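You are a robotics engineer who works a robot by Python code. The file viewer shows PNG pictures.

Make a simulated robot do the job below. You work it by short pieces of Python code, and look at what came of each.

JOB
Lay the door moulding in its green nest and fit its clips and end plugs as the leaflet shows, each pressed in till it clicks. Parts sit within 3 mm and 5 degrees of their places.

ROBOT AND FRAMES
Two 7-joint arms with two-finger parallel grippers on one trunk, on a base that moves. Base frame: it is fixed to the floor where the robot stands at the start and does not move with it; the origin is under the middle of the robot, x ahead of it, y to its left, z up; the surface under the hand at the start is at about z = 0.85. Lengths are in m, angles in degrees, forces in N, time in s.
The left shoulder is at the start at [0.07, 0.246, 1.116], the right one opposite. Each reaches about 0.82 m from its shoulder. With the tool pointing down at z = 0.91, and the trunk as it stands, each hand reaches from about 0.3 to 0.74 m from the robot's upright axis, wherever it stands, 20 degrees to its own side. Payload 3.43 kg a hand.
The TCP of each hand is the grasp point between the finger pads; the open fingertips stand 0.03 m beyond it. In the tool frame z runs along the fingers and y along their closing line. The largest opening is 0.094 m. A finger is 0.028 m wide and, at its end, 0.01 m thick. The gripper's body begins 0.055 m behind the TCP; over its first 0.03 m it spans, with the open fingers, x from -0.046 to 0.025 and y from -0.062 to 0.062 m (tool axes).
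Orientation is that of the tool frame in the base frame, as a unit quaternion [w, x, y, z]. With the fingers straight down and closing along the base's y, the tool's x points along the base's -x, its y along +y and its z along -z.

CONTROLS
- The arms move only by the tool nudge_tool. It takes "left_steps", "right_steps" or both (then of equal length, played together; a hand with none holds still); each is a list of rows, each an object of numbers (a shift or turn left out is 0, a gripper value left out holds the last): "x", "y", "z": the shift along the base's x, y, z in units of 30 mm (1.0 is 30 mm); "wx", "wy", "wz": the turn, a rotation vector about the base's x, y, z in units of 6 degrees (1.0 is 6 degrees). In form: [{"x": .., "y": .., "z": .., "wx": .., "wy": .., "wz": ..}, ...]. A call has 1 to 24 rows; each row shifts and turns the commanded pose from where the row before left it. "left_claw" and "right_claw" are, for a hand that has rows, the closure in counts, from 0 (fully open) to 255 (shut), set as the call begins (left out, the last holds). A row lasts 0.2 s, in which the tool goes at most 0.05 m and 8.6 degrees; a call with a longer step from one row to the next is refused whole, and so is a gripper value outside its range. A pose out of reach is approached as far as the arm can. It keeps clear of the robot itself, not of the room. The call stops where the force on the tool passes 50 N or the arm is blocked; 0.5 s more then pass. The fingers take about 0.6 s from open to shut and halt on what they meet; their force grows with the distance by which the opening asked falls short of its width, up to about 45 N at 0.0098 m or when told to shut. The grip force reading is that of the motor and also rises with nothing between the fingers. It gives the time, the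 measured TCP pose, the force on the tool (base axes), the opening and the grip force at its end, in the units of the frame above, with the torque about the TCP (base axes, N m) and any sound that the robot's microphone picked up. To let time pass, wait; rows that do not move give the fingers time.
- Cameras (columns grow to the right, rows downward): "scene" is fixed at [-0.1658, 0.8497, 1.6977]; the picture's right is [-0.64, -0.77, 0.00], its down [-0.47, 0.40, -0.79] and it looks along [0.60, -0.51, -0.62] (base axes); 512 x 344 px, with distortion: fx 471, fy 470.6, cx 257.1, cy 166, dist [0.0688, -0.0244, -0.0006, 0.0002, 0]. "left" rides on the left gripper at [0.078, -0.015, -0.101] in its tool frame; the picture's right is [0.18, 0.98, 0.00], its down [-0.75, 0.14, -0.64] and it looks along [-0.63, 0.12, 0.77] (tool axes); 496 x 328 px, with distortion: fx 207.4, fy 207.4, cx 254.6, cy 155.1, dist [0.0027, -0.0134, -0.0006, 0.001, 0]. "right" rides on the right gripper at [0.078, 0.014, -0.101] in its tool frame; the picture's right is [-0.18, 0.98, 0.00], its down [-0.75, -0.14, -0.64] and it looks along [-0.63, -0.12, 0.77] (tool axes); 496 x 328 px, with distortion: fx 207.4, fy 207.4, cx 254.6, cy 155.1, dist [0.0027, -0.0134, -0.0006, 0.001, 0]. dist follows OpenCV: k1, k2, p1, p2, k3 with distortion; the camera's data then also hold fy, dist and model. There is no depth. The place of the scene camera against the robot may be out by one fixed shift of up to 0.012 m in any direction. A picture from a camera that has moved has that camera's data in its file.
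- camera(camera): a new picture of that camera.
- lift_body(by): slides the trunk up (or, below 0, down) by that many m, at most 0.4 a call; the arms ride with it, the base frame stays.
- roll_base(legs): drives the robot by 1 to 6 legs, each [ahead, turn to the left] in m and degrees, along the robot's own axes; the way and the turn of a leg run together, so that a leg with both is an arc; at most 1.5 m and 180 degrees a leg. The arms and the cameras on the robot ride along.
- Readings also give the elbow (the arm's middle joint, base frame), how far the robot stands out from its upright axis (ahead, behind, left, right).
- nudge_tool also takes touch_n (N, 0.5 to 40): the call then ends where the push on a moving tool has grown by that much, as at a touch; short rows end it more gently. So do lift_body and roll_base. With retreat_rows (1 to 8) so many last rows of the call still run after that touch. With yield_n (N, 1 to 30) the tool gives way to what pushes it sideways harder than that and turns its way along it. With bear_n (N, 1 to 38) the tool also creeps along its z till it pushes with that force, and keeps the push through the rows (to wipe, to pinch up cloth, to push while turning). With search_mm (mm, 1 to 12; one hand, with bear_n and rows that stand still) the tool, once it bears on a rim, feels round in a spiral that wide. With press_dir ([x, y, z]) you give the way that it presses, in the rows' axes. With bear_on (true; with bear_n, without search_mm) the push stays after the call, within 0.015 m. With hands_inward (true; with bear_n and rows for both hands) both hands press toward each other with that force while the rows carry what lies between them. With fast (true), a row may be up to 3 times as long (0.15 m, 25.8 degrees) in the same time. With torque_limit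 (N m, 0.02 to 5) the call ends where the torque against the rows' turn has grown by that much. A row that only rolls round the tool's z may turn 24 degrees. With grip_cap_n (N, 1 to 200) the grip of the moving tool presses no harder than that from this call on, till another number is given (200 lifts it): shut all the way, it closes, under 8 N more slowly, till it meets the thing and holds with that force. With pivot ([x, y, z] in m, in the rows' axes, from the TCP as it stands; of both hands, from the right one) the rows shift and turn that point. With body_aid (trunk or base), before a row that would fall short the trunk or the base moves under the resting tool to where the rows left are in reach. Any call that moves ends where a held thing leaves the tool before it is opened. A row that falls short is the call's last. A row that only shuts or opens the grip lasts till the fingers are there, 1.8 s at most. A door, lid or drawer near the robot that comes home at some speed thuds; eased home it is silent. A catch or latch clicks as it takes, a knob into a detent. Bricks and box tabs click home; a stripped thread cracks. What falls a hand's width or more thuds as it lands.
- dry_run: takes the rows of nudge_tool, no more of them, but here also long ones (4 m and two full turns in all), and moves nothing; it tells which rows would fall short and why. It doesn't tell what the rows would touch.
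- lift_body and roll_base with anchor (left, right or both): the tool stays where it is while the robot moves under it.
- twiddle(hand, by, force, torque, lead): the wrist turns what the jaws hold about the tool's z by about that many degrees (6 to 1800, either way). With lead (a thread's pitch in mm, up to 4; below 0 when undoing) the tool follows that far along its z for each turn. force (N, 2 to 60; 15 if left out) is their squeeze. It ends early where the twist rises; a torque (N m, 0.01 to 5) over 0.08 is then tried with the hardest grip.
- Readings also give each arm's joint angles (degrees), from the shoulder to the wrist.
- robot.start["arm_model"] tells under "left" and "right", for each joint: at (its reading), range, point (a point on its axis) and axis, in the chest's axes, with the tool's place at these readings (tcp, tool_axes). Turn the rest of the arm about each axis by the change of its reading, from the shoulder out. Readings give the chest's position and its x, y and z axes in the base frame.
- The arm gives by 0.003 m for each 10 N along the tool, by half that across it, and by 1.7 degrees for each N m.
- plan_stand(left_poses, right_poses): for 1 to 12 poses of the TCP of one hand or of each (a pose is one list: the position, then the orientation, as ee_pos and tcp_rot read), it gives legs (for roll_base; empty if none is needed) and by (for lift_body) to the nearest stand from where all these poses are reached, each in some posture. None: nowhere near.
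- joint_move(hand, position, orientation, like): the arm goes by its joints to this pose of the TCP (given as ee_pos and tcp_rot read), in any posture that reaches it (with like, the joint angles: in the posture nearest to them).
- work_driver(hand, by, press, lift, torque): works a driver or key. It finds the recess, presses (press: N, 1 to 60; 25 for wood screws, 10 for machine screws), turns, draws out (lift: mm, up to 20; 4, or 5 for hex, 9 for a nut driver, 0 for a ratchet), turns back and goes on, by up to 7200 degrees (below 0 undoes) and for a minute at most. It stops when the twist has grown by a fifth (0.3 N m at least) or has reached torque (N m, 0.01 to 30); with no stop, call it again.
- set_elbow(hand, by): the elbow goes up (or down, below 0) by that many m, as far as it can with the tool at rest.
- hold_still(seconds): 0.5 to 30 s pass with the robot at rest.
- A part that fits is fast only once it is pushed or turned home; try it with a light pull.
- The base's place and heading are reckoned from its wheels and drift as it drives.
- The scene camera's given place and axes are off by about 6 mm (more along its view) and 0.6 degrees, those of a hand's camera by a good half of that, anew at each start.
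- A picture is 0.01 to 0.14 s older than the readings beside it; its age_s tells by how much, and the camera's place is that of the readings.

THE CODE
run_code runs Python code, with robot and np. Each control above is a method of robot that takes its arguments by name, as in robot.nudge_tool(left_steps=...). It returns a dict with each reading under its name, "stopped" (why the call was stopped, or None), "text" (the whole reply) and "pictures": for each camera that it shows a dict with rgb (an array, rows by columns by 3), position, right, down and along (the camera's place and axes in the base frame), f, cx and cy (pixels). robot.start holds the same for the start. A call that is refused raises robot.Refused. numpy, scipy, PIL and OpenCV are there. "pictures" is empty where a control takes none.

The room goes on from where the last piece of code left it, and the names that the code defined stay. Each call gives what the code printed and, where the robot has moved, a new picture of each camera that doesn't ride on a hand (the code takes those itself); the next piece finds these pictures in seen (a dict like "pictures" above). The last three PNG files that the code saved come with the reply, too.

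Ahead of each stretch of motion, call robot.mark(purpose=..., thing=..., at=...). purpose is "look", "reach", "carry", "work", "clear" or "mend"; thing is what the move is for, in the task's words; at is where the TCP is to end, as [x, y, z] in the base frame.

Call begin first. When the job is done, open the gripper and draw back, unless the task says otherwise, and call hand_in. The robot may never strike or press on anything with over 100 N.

Request:
begin()

```text
The code runs in /workdir/runs/start0.
t: 0.0
left_ee_pos: [0.3873, 0.4592, 1.1947]
left_tcp_rot: [0.001, 0.0, 1.0, 0.001]
left_wrist_force: [0.2, 0.3, -0.6]
left_moment: [0.0, 0.05, 0.0]
left_width: 0.0939
left_finger_force: 0.1
left_joint angles: [165.4, -11.6, -49.3, 95.0, 50.1, -101.4, -18.1]
left_elbow: [0.1622, 0.2105, 1.3895]
right_ee_pos: [0.3559, 0.0354, 1.1983]
right_tcp_rot: [-0.001, 0.0, 1.0, 0.0]
right_wrist_force: [-0.4, 0.0, 0.3]
right_moment: [0.0, 0.02, 0.02]
right_width: 0.0939
right_finger_force: 0.0
right_joint angles: [133.4, 13.0, 90.1, 89.6, 89.9, 123.2, -142.5]
right_elbow: [0.2789, -0.2832, 1.3161]
trunk travel left (down, up): [-0.696, 0.144]
robot x, y, heading: [-0.0004, 0.0024, -0.0]
stands out: [0.439, 0.272, 0.522, 0.34]
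chest position: [0.0004, 0.0008, 1.1166]
chest axes: [[1.0, 0.0, -0.0001], [0.0, 1.0, -0.0001], [0.0001, 0.0001, 1.0]]
at 0 s; pictures: scene
```

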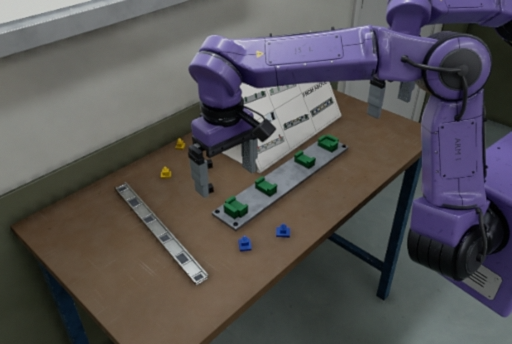

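```python
from PIL import Image
import cv2
print(robot.start.keys())
def save(p,name,s=2):
    im=Image.fromarray(p['rgb']); im=im.resize((im.width*s,im.height*s),Image.BICUBIC); im.save(name)
P={}
for c in ['scene','left','right']:
    r=robot.camera(camera=c); p=r['pictures'][c]; P[c]=p
    print({k:v for k,v in p.items() if k!='rgb'})
    save(p,c+'.png',3)
print(robot.start['arm_model'])
```

```text
dict_keys(['stopped', 'text', 't', 'left_ee_pos', 'left_tcp_rot', 'left_wrist_force', 'left_moment', 'left_width', 'left_finger_force', 'left_joint angles', 'left_elbow', 'right_ee_pos', 'right_tcp_rot', 'right_wrist_force', 'right_moment', 'right_width', 'right_finger_force', 'right_joint angles', 'right_elbow', 'trunk travel left (down, up)', 'robot x, y, heading', 'stands out', 'chest position', 'chest axes', 'pictures', 'arm_model'])
{'position': array([-0.1658,  0.8497,  1.6977]), 'right': array([-0.6415, -0.7671,  0.    ]), 'down': array([-0.4724,  0.3951, -0.7879]), 'along': array([ 0.6044, -0.5054, -0.6158]), 'f': 471.0, 'cx': 257.1, 'cy': 166.0, 'fy': 470.6, 'dist': array([ 0.0688, -0.0244, -0.0006,  0.0002,  0.    ]), 'model': 'radial', 'age_s': 0.106}
{'position': array([0.3096, 0.4447, 1.2954]), 'right': array([-1.839e-01,  9.830e-01, -6.000e-04]), 'down': array([0.7521, 0.141 , 0.6438]), 'along': array([ 0.6329,  0.1179, -0.7652]), 'f': 207.4, 'cx': 254.6, 'cy': 155.1, 'fy': 207.4, 'dist': array([ 0.0027, -0.0134, -0.0006,  0.001 ,  0.    ]), 'model': 'radial', 'age_s': 0.045}
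{'position': array([0.2787, 0.0518, 1.2989]), 'right': array([ 0.1847,  0.9828, -0.0013]), 'down': array([ 0.7543, -0.1409,  0.6412]), 'along': array([ 0.63  , -0.1194, -0.7674]), 'f': 207.4, 'cx': 254.6, 'cy': 155.1, 'fy': 207.4, 'dist': array([ 0.0027, -0.0134, -0.0006,  0.001 ,  0.    ]), 'model': 'radial', 'age_s': 0.046}
{'left': {'at': [165.38, -11.64, -49.3, 95.02, 50.14, -101.43, -18.14], 'range': [[-66.0, 170.0], [-23.0, 147.0], [-147.0, 147.0], [2.0, 144.0], [-164.0, 164.0], [-164.0, 164.0], [-172.0, 172.0]], 'point': [[0.0699, 0.1769, 0.0001], [0.0699, 0.2462, 0.0001], [0.0913, 0.2286, 0.0824], [0.1613, 0.2097, 0.274], [0.2394, 0.2867, 0.2914], [0.3862, 0.459, 0.2688], [0.3863, 0.4591, 0.2138]], 'axis': [[0.0, -1.0, -0.0001], [-0.9677, 0.0, 0.2522], [-0.247, 0.2019, -0.9477], [-0.7004, 0.6386, 0.3186], [-0.6454, -0.7574, 0.0992], [0.2684, -0.8238, 0.4994], [-0.0019, -0.0016, 1.0]], 'slides': [False, False, False, False, False, False, False], 'tcp': [0.3865, 0.4593, 0.0788], 'tool_axes': [[-1.0, 0.0003, -0.0019], [0.0003, 1.0, 0.0016], [0.0019, 0.0016, -1.0]]}, 'right': {'at': [133.41, 13.0, 90.12, 89.61, 89.93, 123.17, -142.47], 'range': [[-66.0, 170.0], [-23.0, 147.0], [-147.0, 147.0], [2.0, 144.0], [-164.0, 164.0], [-164.0, 164.0], [-172.0, 172.0]], 'point': [[0.0699, -0.1772, 0.0001], [0.0699, -0.2464, 0.0], [0.1314, -0.266, 0.0582], [0.2796, -0.2827, 0.1986], [0.3184, -0.1854, 0.2356], [0.3564, 0.0358, 0.2722], [0.3564, 0.0359, 0.2172]], 'axis': [[0.0, -1.0, -0.0001], [0.6872, 0.0001, -0.7264], [0.7078, -0.2251, 0.6696], [-0.6876, -0.002, 0.7261], [0.1669, 0.9728, 0.1608], [-0.5278, 0.6872, -0.4992], [-0.0007, 0.0008, -1.0]], 'slides': [False, False, False, False, False, False, False], 'tcp': [0.3563, 0.036, 0.0822], 'tool_axes': [[-1.0, 0.0001, 0.0007], [0.0001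, 1.0, 0.0008], [-0.0007, 0.0008, -1.0]]}}
at 0 s; pictures: scene.png, left.png, right.png
```

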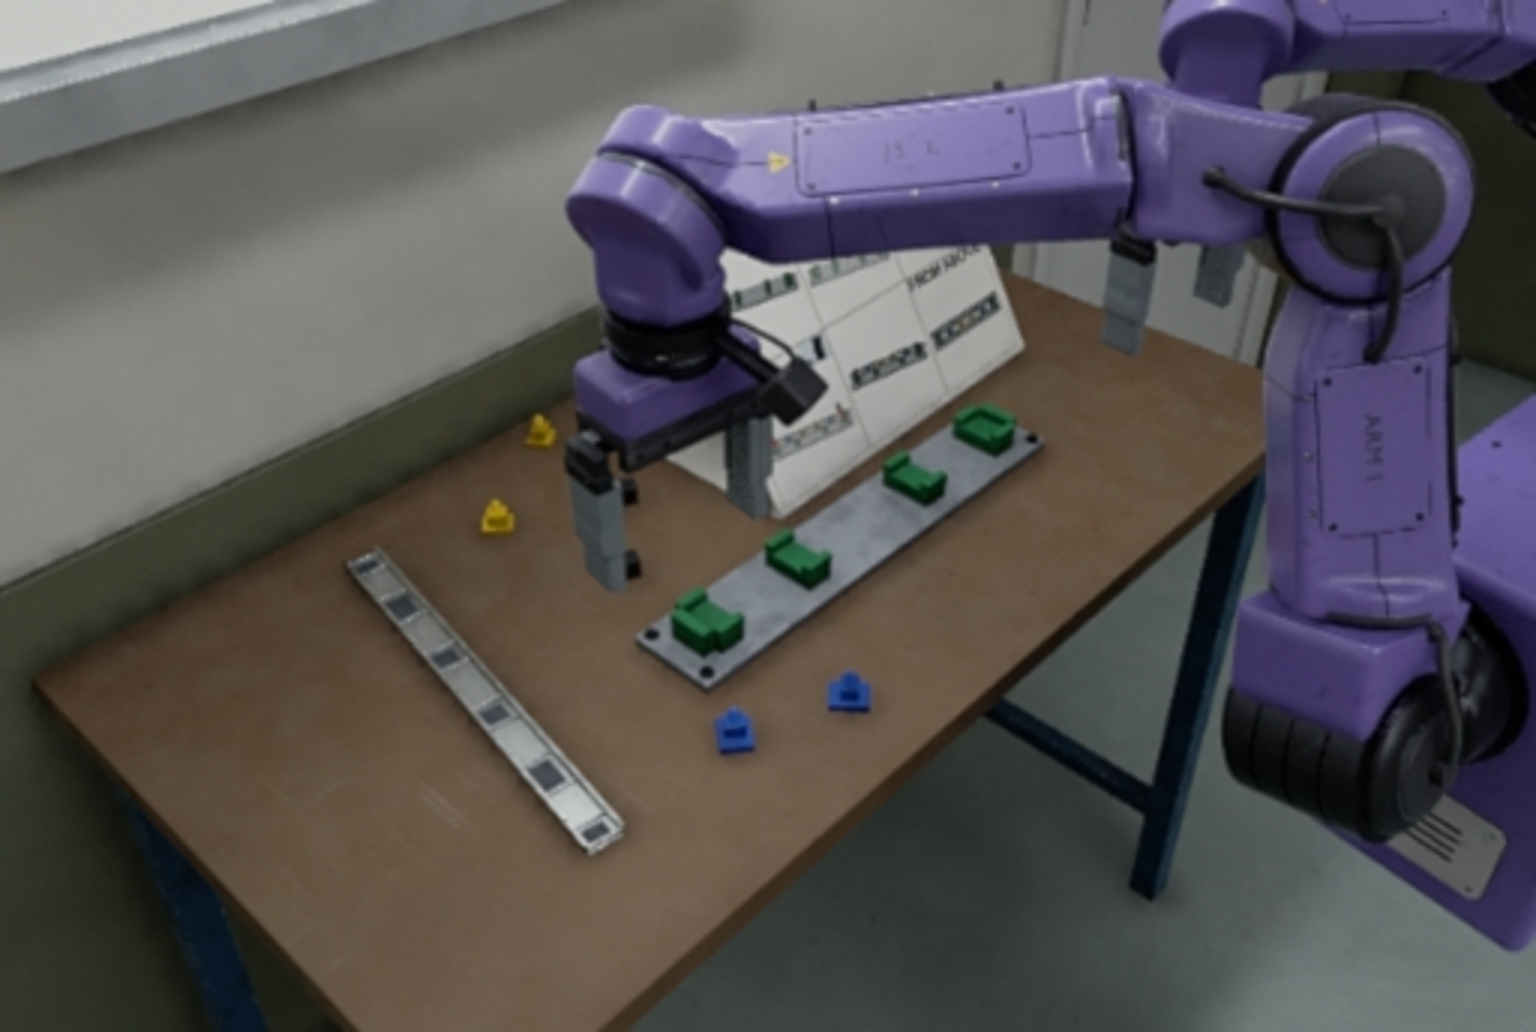

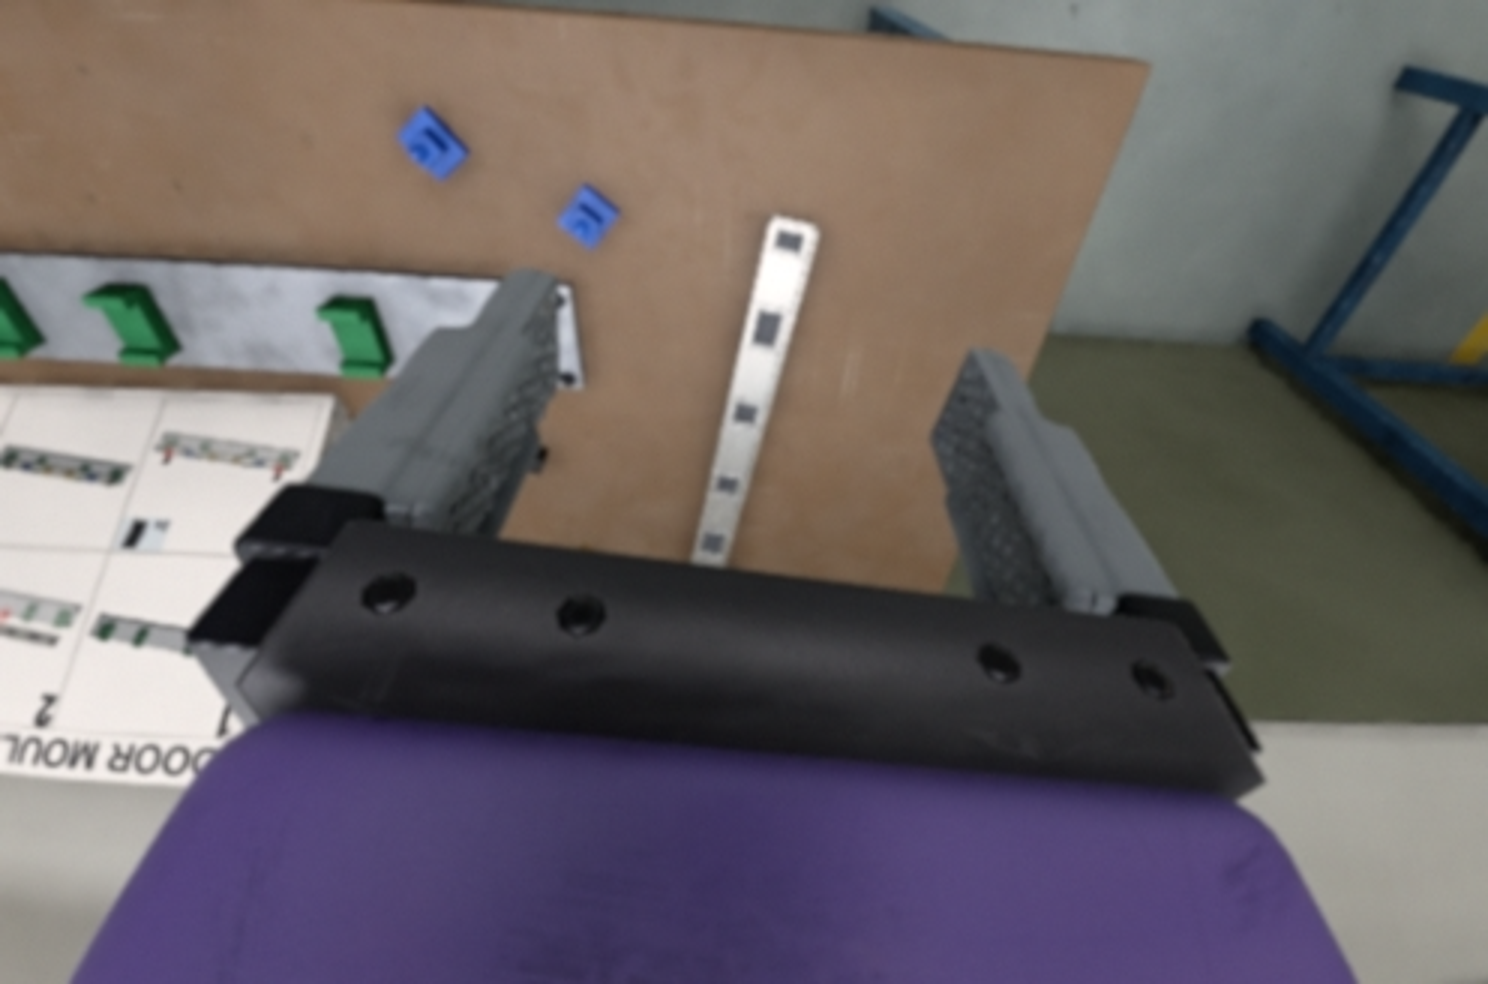

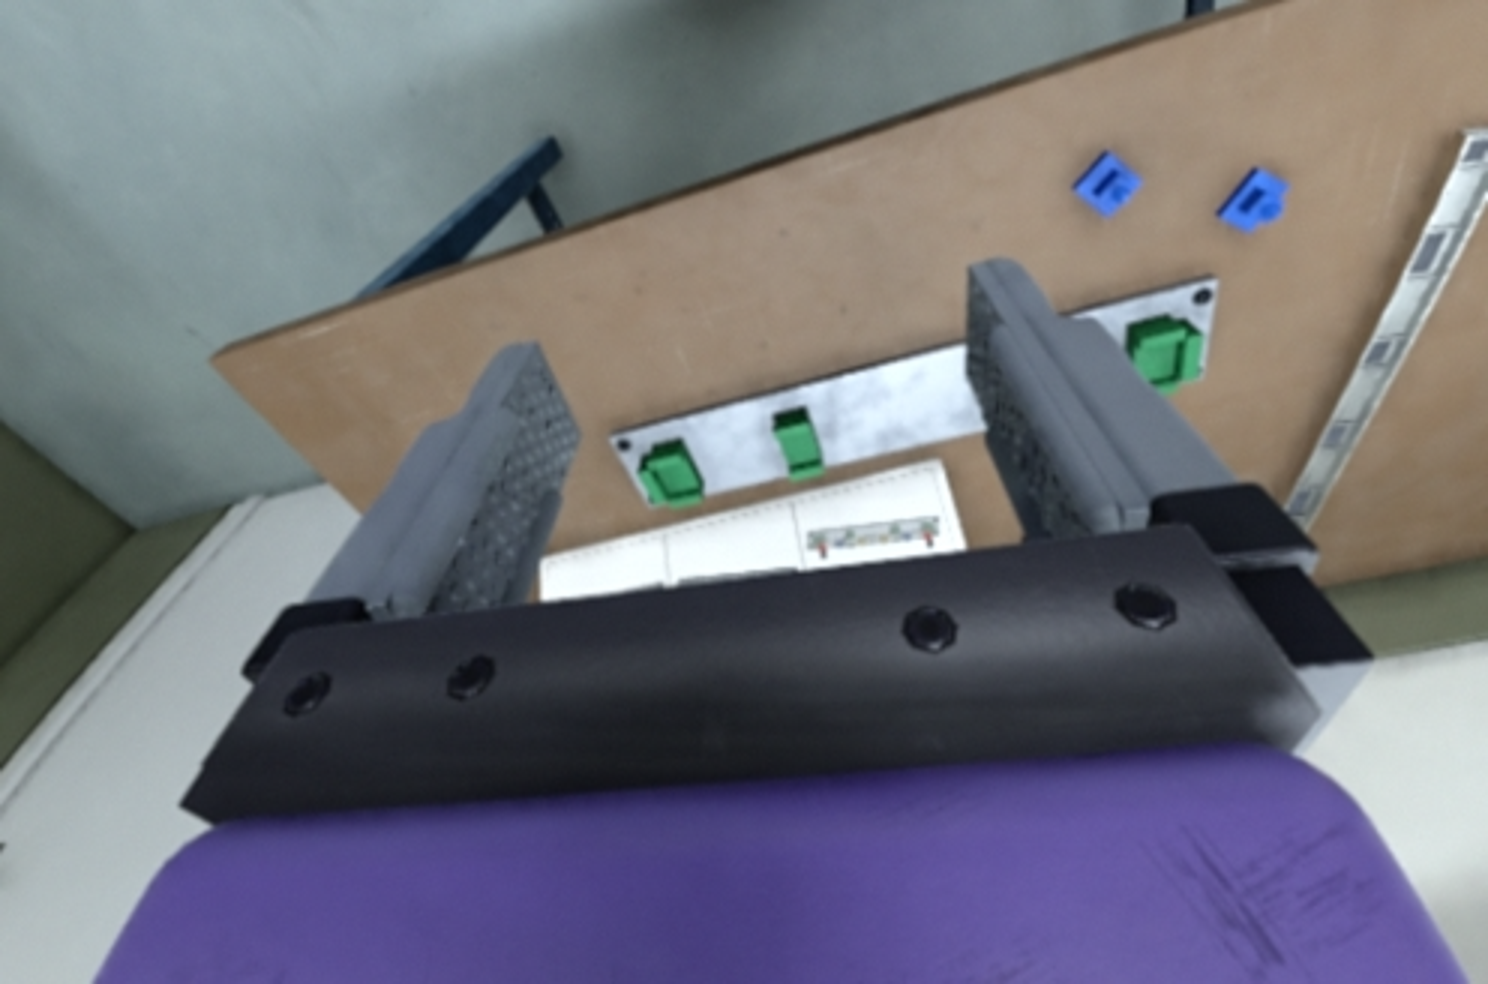

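```python
from scipy.spatial.transform import Rotation as Rot
def K_(p): return np.array([[p['f'],0,p['cx']],[0,p.get('fy',p['f']),p['cy']],[0,0,1.]])
def Rc(p): return np.array([p['right'],p['down'],p['along']]).T
def ray(p,u,v):
    n=cv2.undistortPoints(np.array([[[u,v]]],float),K_(p),np.array(p['dist'],float))[0,0]
    d=Rc(p)@np.array([n[0],n[1],1.]); return d/np.linalg.norm(d)
def hit(p,u,v,z):
    d=ray(p,u,v); o=np.array(p['position']); return o+d*(z-o[2])/d[2]
def proj(p,X):
    X=np.atleast_2d(np.array(X,float)); Xc=(X-p['position'])@Rc(p)
    uv,_=cv2.projectPoints(Xc,np.zeros(3),np.zeros(3),K_(p),np.array(p['dist'],float)); return uv[:,0]
def tri(obs):
    A=np.zeros((3,3));b=np.zeros(3)
    for p,u,v in obs:
        d=ray(p,u,v);M=np.eye(3)-np.outer(d,d);A+=M;b+=M@p['position']
    X=np.linalg.solve(A,b)
    return X,[np.round(proj(p,X)[0]-[u,v],1) for p,u,v in obs]
def S(u,v,s=3): return ((u+.5)/s-.5,(v+.5)/s-.5)
np.set_printoptions(precision=4,suppress=True,linewidth=150)
sc,L,R=P['scene'],P['left'],P['right']
print('blue1',tri([(sc,*S(849,697)),(L,*S(433,143)),(R,*S(1108,184))]))
print('blue2',tri([(sc,*S(734,738)),(L,*S(589,215)),(R,*S(1252,200))]))
print('screw',tri([(sc,*S(707,672)),(L,*S(560,299)),(R,*S(1203,296))]))
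print('screw2',tri([(sc,*S(1032,438)),(R,*S(623,444))]))
print('mould end',tri([(sc,*S(595,832)),(L,*S(789,241)),(R,*S(1476,150))]))
for n,uv in dict(m0=(607,842),m1=(362,556),y1=(497,523),y2=(540,438),k1=(630,570),k2=(627,496),lf1=(778,517),lf2=(1025,350),tab1=(35,682),tab2=(600,1030)).items(): print(n,hit(sc,*S(*uv),0.85))
def crop(p,u0,v0,u1,v1,name,s=8,rot=0):
    im=Image.fromarray(p['rgb']).crop((u0,v0,u1,v1)); im=im.resize((im.width*s,im.height*s),Image.LANCZOS)
    if rot: im=im.rotate(rot,expand=True)
    im.save(name)
crop(sc,215,70,360,180,'a.png',9)
crop(L,0,120,130,270,'b.png',7,180)
crop(sc,100,125,260,295,'c.png',7)
```

```text
blue1 (array([0.4438, 0.257 , 0.8389]), [array([-0.5, -5.2]), array([ 5.9, -2.4]), array([-2.7, -1.5])])
blue2 (array([0.473 , 0.3589, 0.8367]), [array([-0.7, -5.7]), array([ 5.4, -2.4]), array([-3.6, -1.9])])
screw (array([0.5371, 0.3373, 0.8479]), [array([-0.8, -5. ]), array([ 3.9, -2.1]), array([-2.4, -2. ])])
screw2 (array([ 0.6088, -0.1529,  0.8206]), [array([-1.7, -1.8]), array([-1. , -2.6])])
mould end (array([0.4637, 0.5025, 0.8385]), [array([-0.8, -5.4]), array([ 5.1, -2.7]), array([-5. , -1.1])])
m0 [0.428  0.5128 0.85  ]
m1 [0.8432 0.4989 0.85  ]
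y1 [0.8057 0.3787 0.85  ]
y2 [0.8978 0.2719 0.85  ]
k1 [0.6687 0.3215 0.85  ]
k2 [0.7608 0.2597 0.85  ]
lf1 [0.6412 0.1678 0.85  ]
lf2 [ 0.6927 -0.2379  0.85  ]
tab1 [0.8676 0.7771 0.85  ]
tab2 [0.3057 0.6022 0.85  ]
at 0 s; pictures: a.png, b.png, c.png
```

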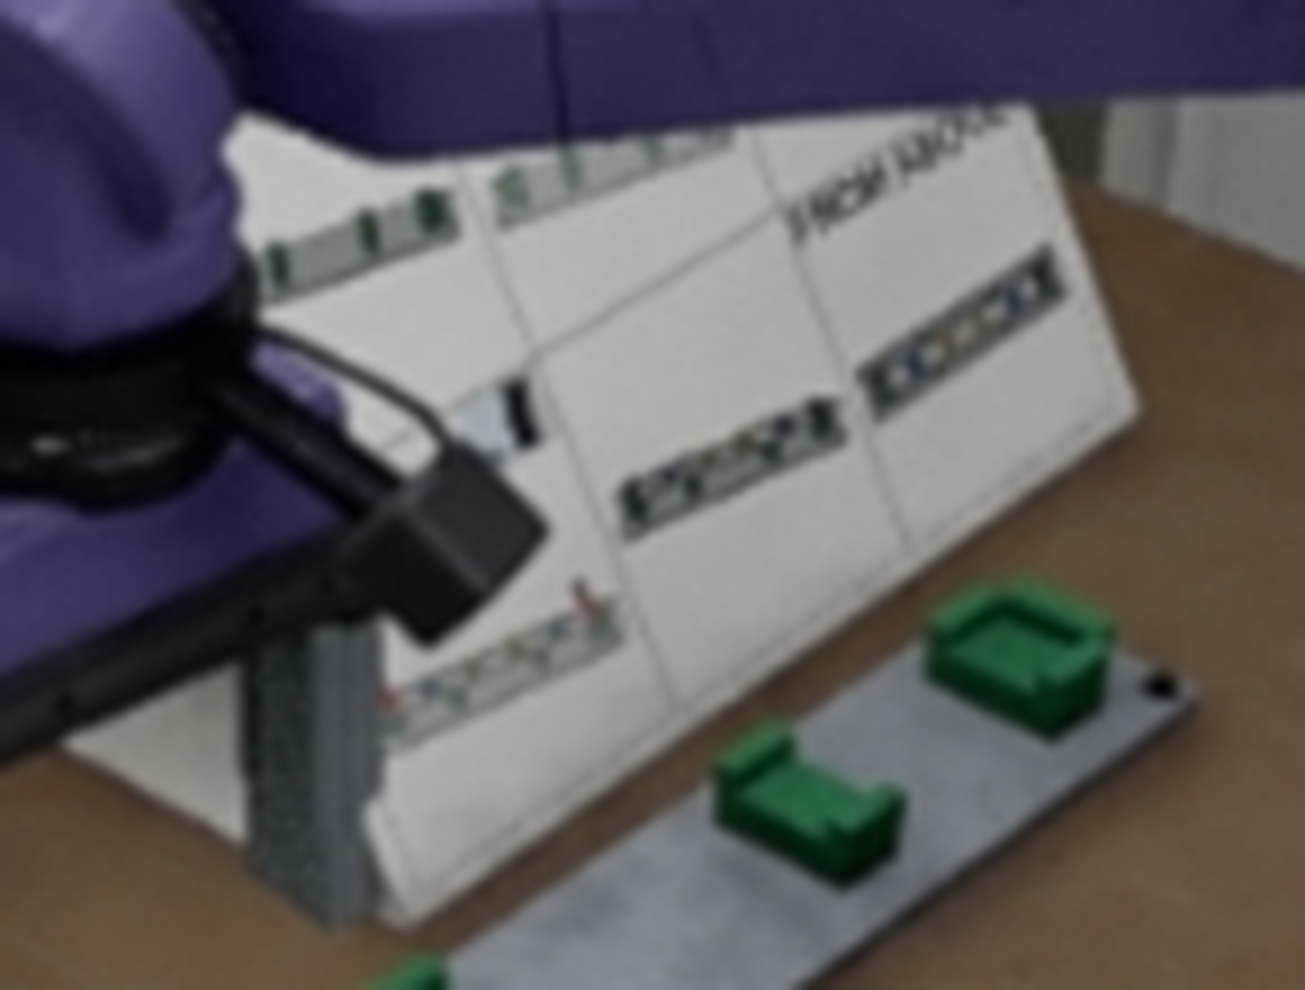

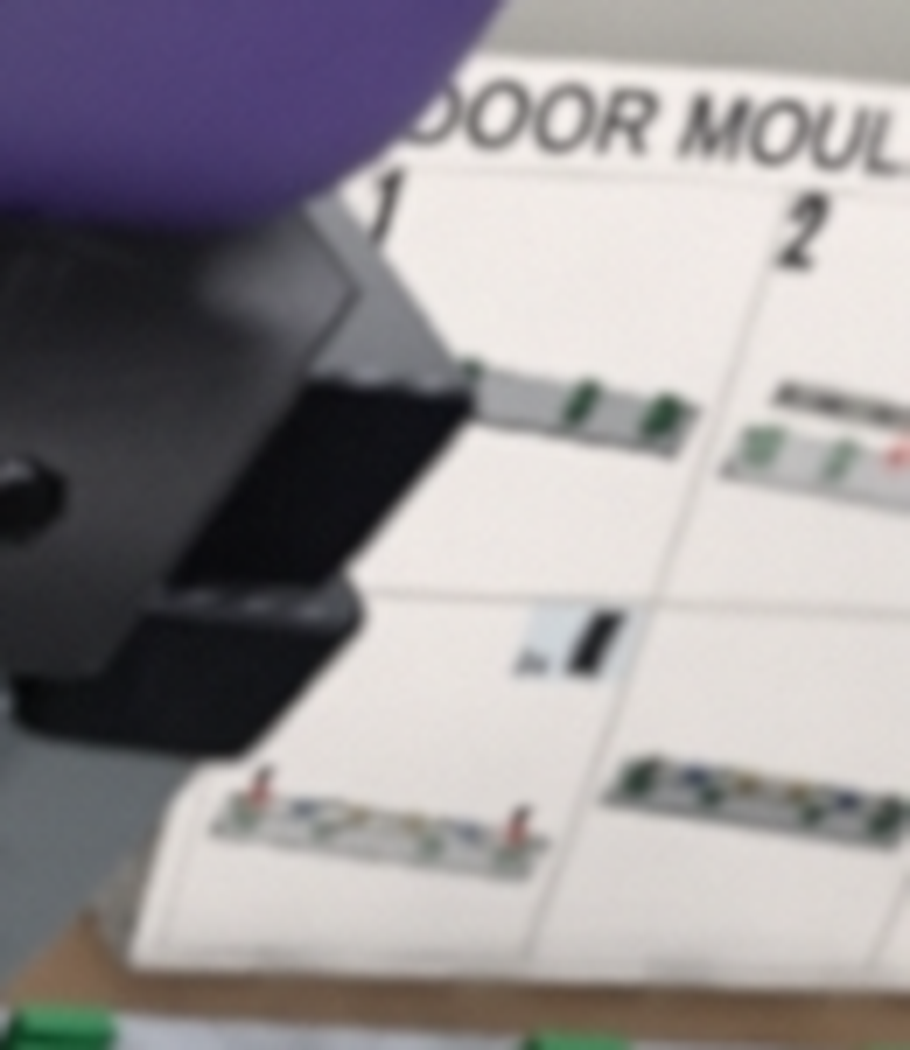

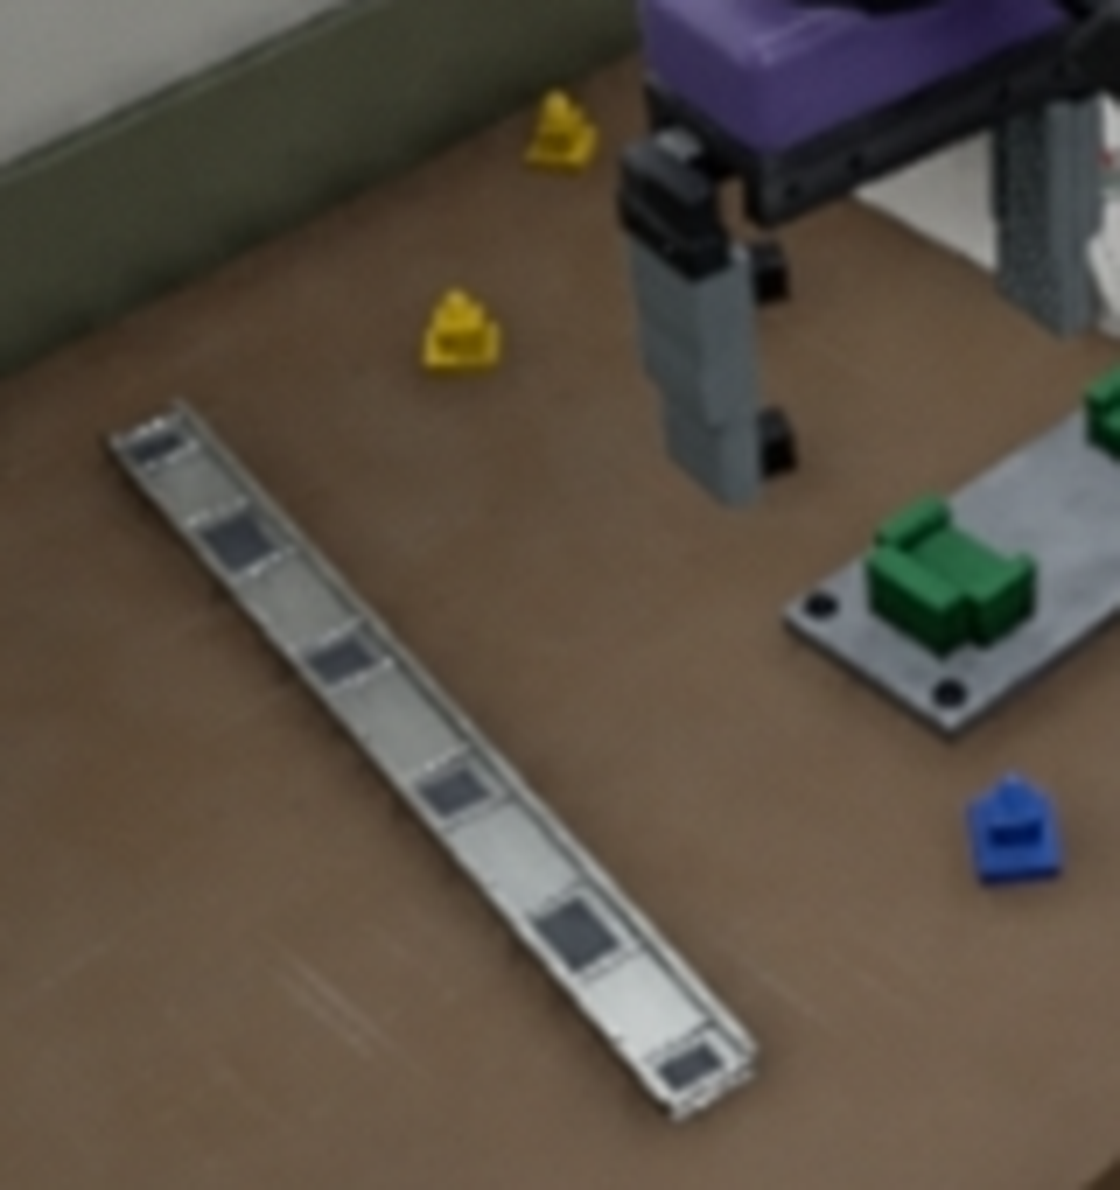

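```python
print('blue1',tri([(L,*S(433,143)),(R,*S(1108,184))]))
print('blue2',tri([(L,*S(589,215)),(R,*S(1252,200))]))
print('screw',tri([(L,*S(560,299)),(R,*S(1203,296))]))
print('mould end',tri([(L,*S(789,241)),(R,*S(1476,150))]))
for n,uv in dict(c=(1148,66),e=(500,4),p0=(789,241),p1=(767,328),p2=(745,413),p3=(727,485),p4=(712,543),k=(540,462),lf=(333,395)).items(): print(n,hit(L,*S(*uv),0.85))
for n,uv in dict(c=(212,358),e=(1290,3),n0=(612,430),n1=(1217,277),n2=(1203,380),lf=(942,460),lf2=(540,558)).items(): print(n,hit(R,*S(*uv),0.85))
def Rdown(yaw,tilt=0):
    # yaw 0: tool x along -X
    return Rot.from_euler('z',yaw,degrees=True)*Rot.from_euler('y',-tilt,degrees=True)*Rot.from_quat([0,1,0,0])
def q_(r): x,y,z,w=r.as_quat(); return [w,x,y,z]
def r_(q): return Rot.from_quat([q[1],q[2],q[3],q[0]])
def pose(p,yaw,tilt=0): return [float(a) for a in list(p)+q_(Rdown(yaw,tilt))]
for ps in [[pose([.64,.5,.885],0),pose([.59,.08,.92],-83)],
           [pose([.64,.5,.885],0),pose([.59,.08,.92],-83),pose([.9,.27,.89],-30),pose([.81,.38,.89],-30),pose([.44,.26,.89],-30),pose([.61,-.11,.92],-83)],
           [pose([.9,.27,.89],-30)]]:
    r=robot.plan_stand(left_poses=ps); print(r['text'])
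```

```text
blue1 (array([0.4424, 0.2539, 0.8591]), [array([ 0., -1.]), array([-0.1,  1. ])])
blue2 (array([0.4703, 0.3525, 0.8592]), [array([ 0.1, -0.7]), array([-0.1,  0.7])])
screw (array([0.534 , 0.333 , 0.8652]), [array([ 0. , -0.3]), array([-0. ,  0.4])])
mould end (array([0.46  , 0.4902, 0.8635]), [array([ 0.3, -1.2]), array([-0.3,  1.4])])
c [0.3223 0.6838 0.85  ]
e [0.3633 0.2986 0.85  ]
p0 [0.4674 0.4915 0.85  ]
p1 [0.5377 0.4888 0.85  ]
p2 [0.6214 0.4852 0.85  ]
p3 [0.7077 0.482  0.85  ]
p4 [0.7911 0.4784 0.85  ]
k [0.7115 0.3066 0.85  ]
lf [0.668 0.135 0.85 ]
c [ 0.4485 -0.4471  0.85  ]
e [0.3567 0.3489 0.85  ]
n0 [ 0.5804 -0.145   0.85  ]
n1 [0.5278 0.3492 0.85  ]
n2 [0.6221 0.3619 0.85  ]
lf [0.67   0.1455 0.85  ]
lf2 [ 0.7291 -0.2792  0.85  ]
legs: [[0.15, 0.0]]
by: 0.0
legs: None
by: None
legs: [[0.375, 0.0]]
by: 0.0
at 0 s; pictures: scene
```

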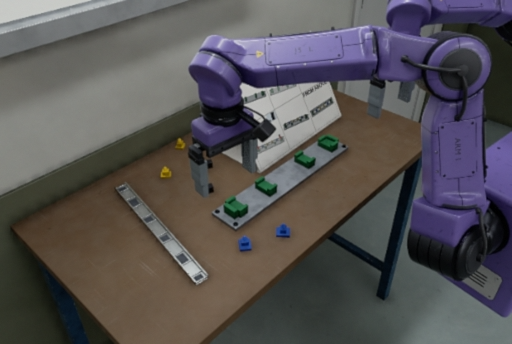

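```python
from scipy.optimize import least_squares
AM=robot.start['arm_model']
def rodr(a,t):
    a=np.array(a)/np.linalg.norm(a); Kx=np.array([[0,-a[2],a[1]],[a[2],0,-a[0]],[-a[1],a[0],0]])
    return np.eye(3)+np.sin(t)*Kx+(1-np.cos(t))*Kx@Kx
def fk(h,q):
    m=AM[h]; Rr=np.eye(3); t=np.zeros(3); pts=[]
    for i in range(7):
        p=np.array(m['point'][i]); pts.append(Rr@p+t)
        Ri=rodr(m['axis'][i],np.radians(q[i]-m['at'][i]))
        t=Rr@(p-Ri@p)+t; Rr=Rr@Ri
    return Rr@np.array(m['tcp'])+t, Rr@np.array(m['tool_axes']).T, pts
def ik(h,p,Rt,q0,chest=(0,0,1.1166),head=0,w=2e-5):
    Rh=Rot.from_euler('z',head,degrees=True).as_matrix()
    pl=Rh.T@(np.array(p)-chest); Rl=Rh.T@Rt.as_matrix(); rg=np.array(AM[h]['range'])
    q0=np.clip(q0,rg[:,0]+1,rg[:,1]-1)
    def f(q):
        a,b,_=fk(h,q); return np.r_[a-pl,0.2*Rot.from_matrix(b@Rl.T).as_rotvec(),w*(q-q0)]
    s=least_squares(f,q0,bounds=(rg[:,0],rg[:,1]),max_nfev=60)
    return s.x,np.linalg.norm(s.fun[:6])
q0=np.array(AM['left']['at'])
for bx,p,yaw in [(0,[.64,.485,.885],0),(0.15,[.64,.485,.885],0),(0.15,[.6,.1,.92],-83),(0.15,[.6,.1,.92],97),(.25,[.92,.26,.89],0),(.3,[.92,.26,.89],0),(.35,[.92,.26,.89],0),(.15,[.44,.25,.89],45),(.15,[.44,.25,.89],-45),(.3,[.6,.1,.92],97),(.3,[.6,.1,.92],-83)]:
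    for cz in (1.1166,):
        q,e=ik('left',p,Rdown(yaw),q0,(bx,0,cz)); print(bx,p,yaw,np.round(q),round(e,4),fk('left',q)[2][3])
print(proj(sc,[[0.27,0,0.2],[0.27,0.25,0.2],[0,0,0.8],[0.1,0,0.85],[0.1,0,1.0],[0.07,.246,1.116],[0.15,0.1,1.116]])*3)
print(proj(R,[[0.27,0,0.2],[0.3,0,0]])*3)
```

```text
0 [0.64, 0.485, 0.885] 0 [ 99.  14. -36.  29.  61. -89.  -4.] 0.0001 [0.3467 0.3338 0.0207]
0.15 [0.64, 0.485, 0.885] 0 [126.   2. -39.  90.  55. -59. -39.] 0.0 [0.3161 0.2737 0.1529]
0.15 [0.6, 0.1, 0.92] -83 [155. -23.  12. 110.  35. -48. -67.] 0.0 [0.2095 0.1273 0.2261]
0.15 [0.6, 0.1, 0.92] 97 [155. -23.  12. 110.  35. -48. 113.] 0.0 [0.2095 0.1273 0.2261]
0.25 [0.92, 0.26, 0.89] 0 [106. -12. -33.  44.  61. -83.  10.] 0.0 [0.3523 0.2021 0.0552]
0.3 [0.92, 0.26, 0.89] 0 [117. -19. -31.  68.  62. -72.  -2.] 0.0 [0.3298 0.1654 0.1032]
0.35 [0.92, 0.26, 0.89] 0 [126. -23. -27.  85.  62. -65. -10.] 0.0 [0.3063 0.1453 0.1367]
0.15 [0.44, 0.25, 0.89] 45 [162. -23.  -5. 144.  58. -37.  12.] 0.0216 [0.1826 0.1351 0.2444]
0.15 [0.44, 0.25, 0.89] -45 [162. -20.  -4. 144.  52. -35. -75.] 0.0216 [0.1832 0.1509 0.2506]
0.3 [0.6, 0.1, 0.92] 97 [170.  -8.  32. 140.  11. -32. 135.] 0.0001 [0.1441 0.1918 0.2762]
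0.3 [0.6, 0.1, 0.92] -83 [170.  -8.  32. 140.  11. -32. -45.] 0.0 [0.1441 0.1919 0.2762]
[[1101.2338 1063.1297]
 [ 945.34   1207.857 ]
 [1497.4835  887.7732]
 [1391.4471  763.7919]
 [1448.0345  622.0368]
 [1324.0658  689.8455]
 [1344.5691  517.7449]]
[[726.7157 -51.8999]
 [736.5516 -29.0772]]
at 0 s; pictures: none, as the robot has not moved
```

```python
for X in [[0,0,0.7],[0,0,0.6],[0,0,0.5],[0,-0.08,0.6],[0.05,-0.08,0.5],[-0.05,-0.08,0.6],[0.1,-0.2,0.3],[0.2,-0.2,0.3]]: print(X,proj(sc,X)*3)
for z in (0.85,0.9,0.95,1.0,1.05): print(z,hit(sc,*S(1345,843),z),hit(sc,*S(1515,950),z))
crop(sc,380,110,512,344,'a.png',5)
print(robot.start['text'])
```

```text
[0, 0, 0.7] [[1458.5551  966.0322]]
[0, 0, 0.6] [[1423.7986 1036.4931]]
[0, 0, 0.5] [[1392.5462 1100.3154]]
[0, -0.08, 0.6] [[1473.8996  982.6289]]
[0.05, -0.08, 0.5] [[1389.791 1007.746]]
[-0.05, -0.08, 0.6] [[1531.6012 1024.1346]]
[0.1, -0.2, 0.3] [[1359.7383 1017.2814]]
[0.2, -0.2, 0.3] [[1278.4488  953.974 ]]
0.85 [0.0809 0.0949 0.85  ] [-0.0414  0.0865  0.85  ]
0.9 [0.0663 0.1394 0.9   ] [-0.0487  0.1315  0.9   ]
0.95 [0.0518 0.1839 0.95  ] [-0.0561  0.1765  0.95  ]
1.0 [0.0372 0.2284 1.    ] [-0.0634  0.2215  1.    ]
1.05 [0.0227 0.273  1.05  ] [-0.0707  0.2666  1.05  ]
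t: 0.0
left_ee_pos: [0.3873, 0.4592, 1.1947]
left_tcp_rot: [0.001, 0.0, 1.0, 0.001]
left_wrist_force: [0.2, 0.3, -0.6]
left_moment: [0.0, 0.05, 0.0]
left_width: 0.0939
left_finger_force: 0.1
left_joint angles: [165.4, -11.6, -49.3, 95.0, 50.1, -101.4, -18.1]
left_elbow: [0.1622, 0.2105, 1.3895]
right_ee_pos: [0.3559, 0.0354, 1.1983]
right_tcp_rot: [-0.001, 0.0, 1.0, 0.0]
right_wrist_force: [-0.4, 0.0, 0.3]
right_moment: [0.0, 0.02, 0.02]
right_width: 0.0939
right_finger_force: 0.0
right_joint angles: [133.4, 13.0, 90.1, 89.6, 89.9, 123.2, -142.5]
right_elbow: [0.2789, -0.2832, 1.3161]
trunk travel left (down, up): [-0.696, 0.144]
robot x, y, heading: [-0.0004, 0.0024, -0.0]
stands out: [0.439, 0.272, 0.522, 0.34]
chest position: [0.0004, 0.0008, 1.1166]
chest axes: [[1.0, 0.0, -0.0001], [0.0, 1.0, -0.0001], [0.0001, 0.0001, 1.0]]
at 0 s; pictures: a.png
```

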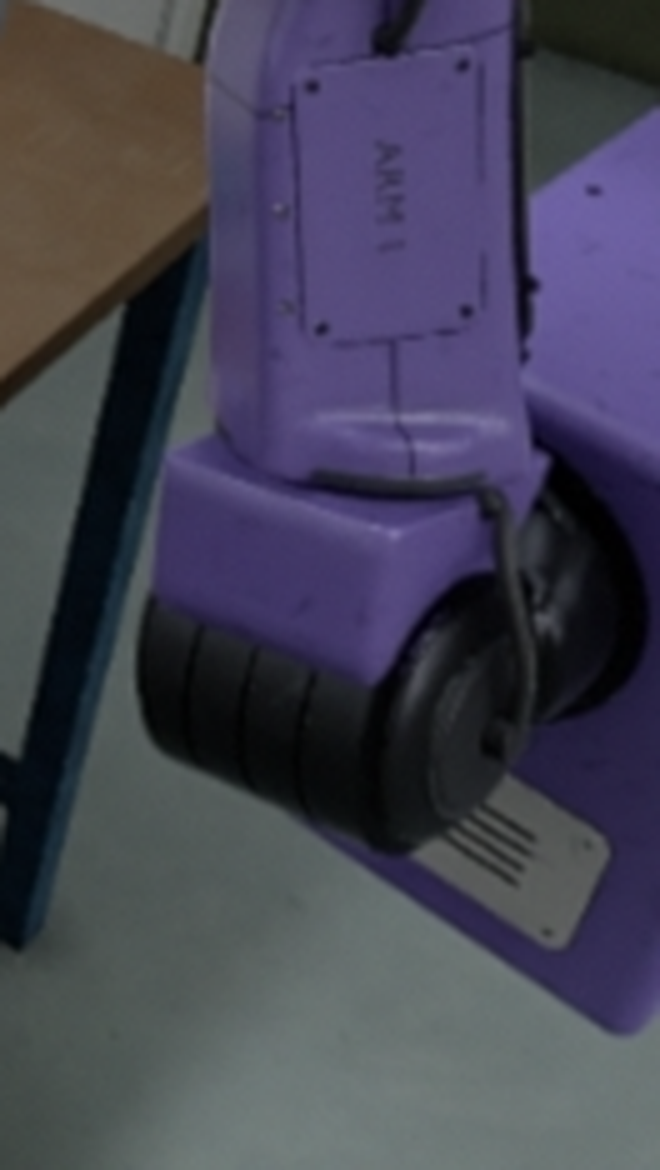

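```python
A0=np.array([0.67,0.143,0.85]);B0=np.array([0.729,-0.279,0.85]); eu=(B0-A0)/np.linalg.norm(B0-A0); en=np.array([-eu[1],eu[0],0]);print(en)
def hitpl(p,u,v,X0,n):
    d=ray(p,u,v);o=p['position'];return o+d*((X0-o)@n)/(d@n)
for t in (40,45,50,55,60,65):
    ev=en*np.cos(np.radians(t))+np.array([0,0,np.sin(np.radians(t))]); n=np.cross(eu,ev)
    X=hitpl(L,*S(100,780),A0,n); Y=hitpl(L,*S(108,551),A0,n); Z=hitpl(sc,215+535/9,70+355/9,A0+[-.03,.025,0],n)-[-.03,.025,0]
    print(t,(X-A0)@ev,(Y-A0)@ev,(Y-A0)@eu,(Z-A0)@ev,(Z-A0)@eu)
CAM={}
for h in('left','right'):
    Rt=r_(robot.start[h+'_tcp_rot']).as_matrix(); CAM[h]=(Rt.T@(P[h]['position']-robot.start[h+'_ee_pos']),Rt.T@Rc(P[h])); print(CAM[h])
def vcam(h,p,Rt):
    Rt=Rt.as_matrix(); c=dict(P[h]); c['position']=np.array(p)+Rt@CAM[h][0]; M=Rt@CAM[h][1]; c['right'],c['down'],c['along']=M.T; return c
t=55;ev=en*np.cos(np.radians(t))+np.array([0,0,np.sin(np.radians(t))])
ims=[]
for p,yaw,tilt in [([.53,-.25,1.14],25,38),([.55,-.24,1.13],25,42),([.55,-.24,1.13],15,42),([.55,-.24,1.13],35,42)]:
    c=vcam('right',p,Rdown(yaw,tilt)); im=R['rgb'].copy()
    for a in np.linspace(0,.425,4):
        uv=proj(c,[A0+eu*a,A0+eu*a+ev*.3]).astype(int); cv2.line(im,tuple(uv[0]),tuple(uv[1]),(255,0,0))
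    for b in (0,.135,.27,.3):
        uv=proj(c,[A0+ev*b,B0+ev*b]).astype(int); cv2.line(im,tuple(uv[0]),tuple(uv[1]),(255,0,0))
    ims.append(im); print(ik('right',p,Rdown(yaw,tilt),np.array(AM['right']['at']),(.08,0,1.1166)))
Image.fromarray(np.vstack([np.hstack(ims[:2]),np.hstack(ims[2:])])).save('a.png')
```

```text
[0.9904 0.1385 0.    ]
40 0.3400528157565719 0.1389786463176662 0.20036634744614204 0.13305128201100921 0.18379318822997584
45 0.3258754216255236 0.13742879542612807 0.18827213127528913 0.1322240059574458 0.17364122582376523
50 0.3151352536207199 0.1369438613597612 0.17635498640131622 0.13240843508958203 0.16353831336040878
55 0.3073448930513103 0.1375051551073062 0.1644312199937683 0.13361166521043918 0.15332937325206863
60 0.3021746589239499 0.139134323142353 0.15231672904872753 0.13588058089699526 0.1428527241524446
65 0.2994165382505724 0.1418954170250916 0.13981544687242084 0.13930640725984092 0.13192954357616785
(array([ 0.0775, -0.0143, -0.1009]), array([[ 0.1839, -0.7534, -0.6314],
       [ 0.983 ,  0.1423,  0.1164],
       [ 0.0022, -0.642 ,  0.7667]]))
(array([ 0.0774,  0.0164, -0.1004]), array([[-0.1847, -0.753 , -0.6315],
       [ 0.9828, -0.1409, -0.1194],
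       [ 0.0009, -0.6427,  0.7661]]))
(array([ 170.    ,   74.2732,   39.3457,  130.0176,   79.8039,   78.2003, -172.    ]), np.float64(0.013634745994556054))
(array([ 170.    ,   72.5463,   35.1143,  128.7164,   82.0375,   68.9422, -172.    ]), np.float64(0.0021484488450112835))
(array([ 126.5539,   77.1686,   82.2345,  130.3252,   61.9184,   87.3507, -164.255 ]), np.float64(1.528630343932885e-05))
(array([ 170.    ,   72.3473,   33.7984,  130.3221,   82.6152,   63.6836, -172.    ]), np.float64(0.030278686269642113))
at 0 s; pictures: a.png
```

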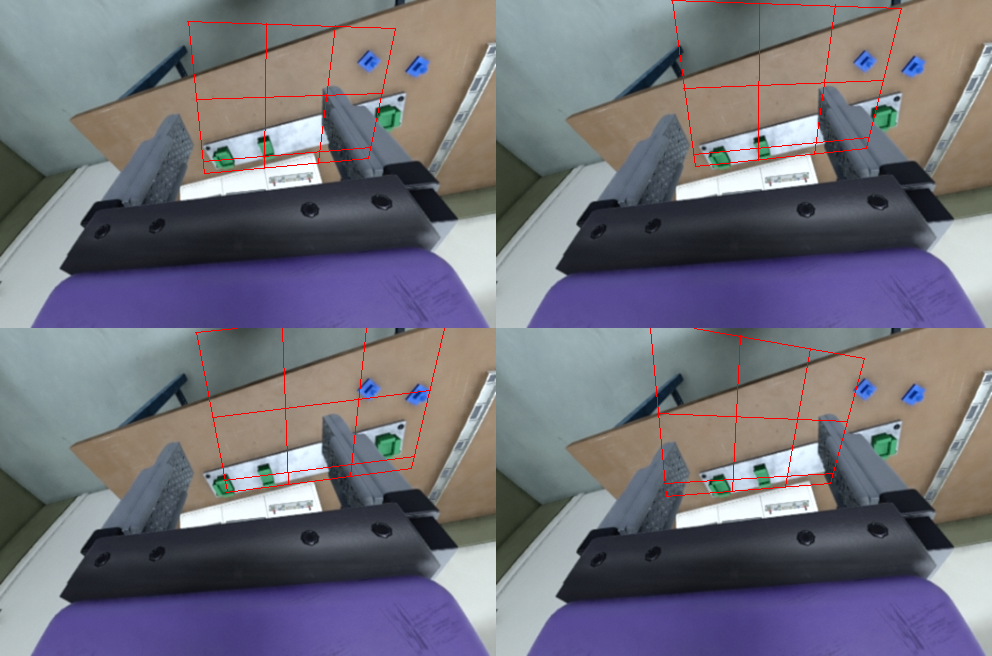

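```python
ST=dict(robot.start); LOG=[]
def upd(r,show=True):
    for k,v in r.items():
        if k not in('pictures',): ST[k]=v
    if show: print(r['text'])
    return r
def cur(h='left'): return np.array(ST[h+'_ee_pos']),r_(ST[h+'_tcp_rot'])
def row(dp,w=(0,0,0)):
    return dict(x=float(dp[0]/.03),y=float(dp[1]/.03),z=float(dp[2]/.03),wx=float(w[0]/6),wy=float(w[1]/6),wz=float(w[2]/6))
from scipy.interpolate import BSpline
def path(h,p,Rt=None,via=(),n=None,vmax=.04,wmax=7.5,rs=(0,1)):
    p0,R0=cur(h); Rt=R0 if Rt is None else Rt
    C=np.array([p0,*via,p],float); k=min(2,len(C)-1)
    kn=np.r_[[0]*k,np.linspace(0,1,len(C)-k+1),[1]*k]; D=BSpline(kn,C,k)(np.linspace(0,1,400))
    sl=np.r_[0,np.cumsum(np.linalg.norm(np.diff(D,axis=0),axis=1))]+np.arange(400)*1e-12
    rv=(Rt*R0.inv()).as_rotvec(degrees=True)
    for m in ([n] if n else range(2,25)):
        t=np.linspace(0,1,m+1); s=0.45*t+0.55*(3*t**2-2*t**3)
        pts=np.array([np.interp(s*sl[-1],sl,D[:,i]) for i in range(3)]).T
        sr=np.clip((s-rs[0])/(rs[1]-rs[0]),0,1)
        dp=np.diff(pts,axis=0); dw=np.diff(sr)[:,None]*rv
        if np.linalg.norm(dp,axis=1).max()<=vmax and np.linalg.norm(dw,axis=1).max()<=wmax: break
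    return [row(a,b) for a,b in zip(dp,dw)]
def claw(w): return int(round(255*(1-w/0.094)))
V={}
def snap(name,c='left',s=3):
    r=robot.camera(camera=c); p=dict(r['pictures'][c]); p['cam']=c
    if c!='scene': p['tcp'],p['rot']=cur(c); p['width']=ST[c+'_width']
    p['base']=list(ST['robot x, y, heading']); V[name]=p
    if s: save(p,name+'.png',s)
    return p
for c,n in(('left','L0'),('right','R0'),('scene','S0')): snap(n,c,0)
robot.mark(purpose='reach',thing='door moulding',at=[0.665,0.483,1.0])
upd(robot.roll_base(legs=[[0.08,0]]))
ls=path('left',[.665,.483,1.0],Rdown(-2),via=[[.62,.48,1.14]],n=14)
rs=path('right',[.58,-.23,1.14],Rdown(14,34),via=[[.56,-.08,1.18]],n=14)
print(robot.dry_run(left_steps=ls,right_steps=rs)['text'])
```

```text
t: 1.9
left_ee_pos: [0.4668, 0.4599, 1.195]
left_tcp_rot: [0.001, 0.0, 1.0, 0.001]
left_wrist_force: [-0.4, -0.1, -0.6]
left_moment: [-0.03, -0.01, -0.04]
left_width: 0.0939
left_finger_force: 0.1
left_joint angles: [165.4, -11.6, -49.3, 95.0, 50.1, -101.4, -18.2]
left_elbow: [0.2385, 0.2095, 1.3896]
right_ee_pos: [0.4374, 0.0354, 1.1988]
right_tcp_rot: [0.0, 0.0, 1.0, 0.0]
right_wrist_force: [0.5, -0.2, 0.1]
right_moment: [0.03, -0.01, 0.02]
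right_width: 0.0939
right_finger_force: 0.3
right_joint angles: [133.4, 13.0, 90.1, 89.6, 89.9, 123.2, -142.5]
right_elbow: [0.3608, -0.2836, 1.3152]
trunk travel left (down, up): [-0.696, 0.144]
robot x, y, heading: [0.0808, -0.0006, -0.0]
stands out: [0.44, 0.272, 0.522, 0.34]
chest position: [0.0807, 0.0, 1.1158]
chest axes: [[1.0, 0.0001, -0.0003], [-0.0001, 1.0, -0.0001], [0.0003, 0.0001, 1.0]]
every row is in reach
at 2 s; pictures: scene
```

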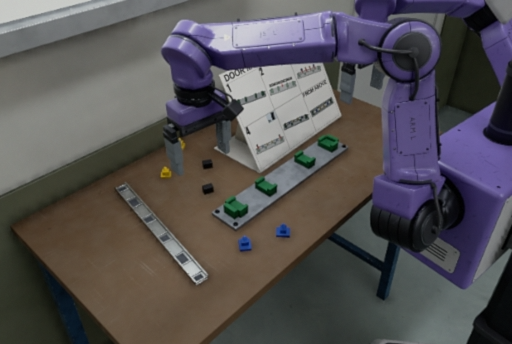

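```python
for c,n in(('left','L1'),('right','R1'),('scene','S1')): snap(n,c,0)
crop(V['S1'],190,55,350,200,'a.png',8)
save(V['L1'],'L1.png',3);save(V['R1'],'R1.png',3)
print(V['L1']['position'],V['L1']['tcp'])
```

```text
[0.3891 0.446  1.2959] [0.4668 0.4599 1.195 ]
at 2 s; pictures: a.png, L1.png, R1.png
```

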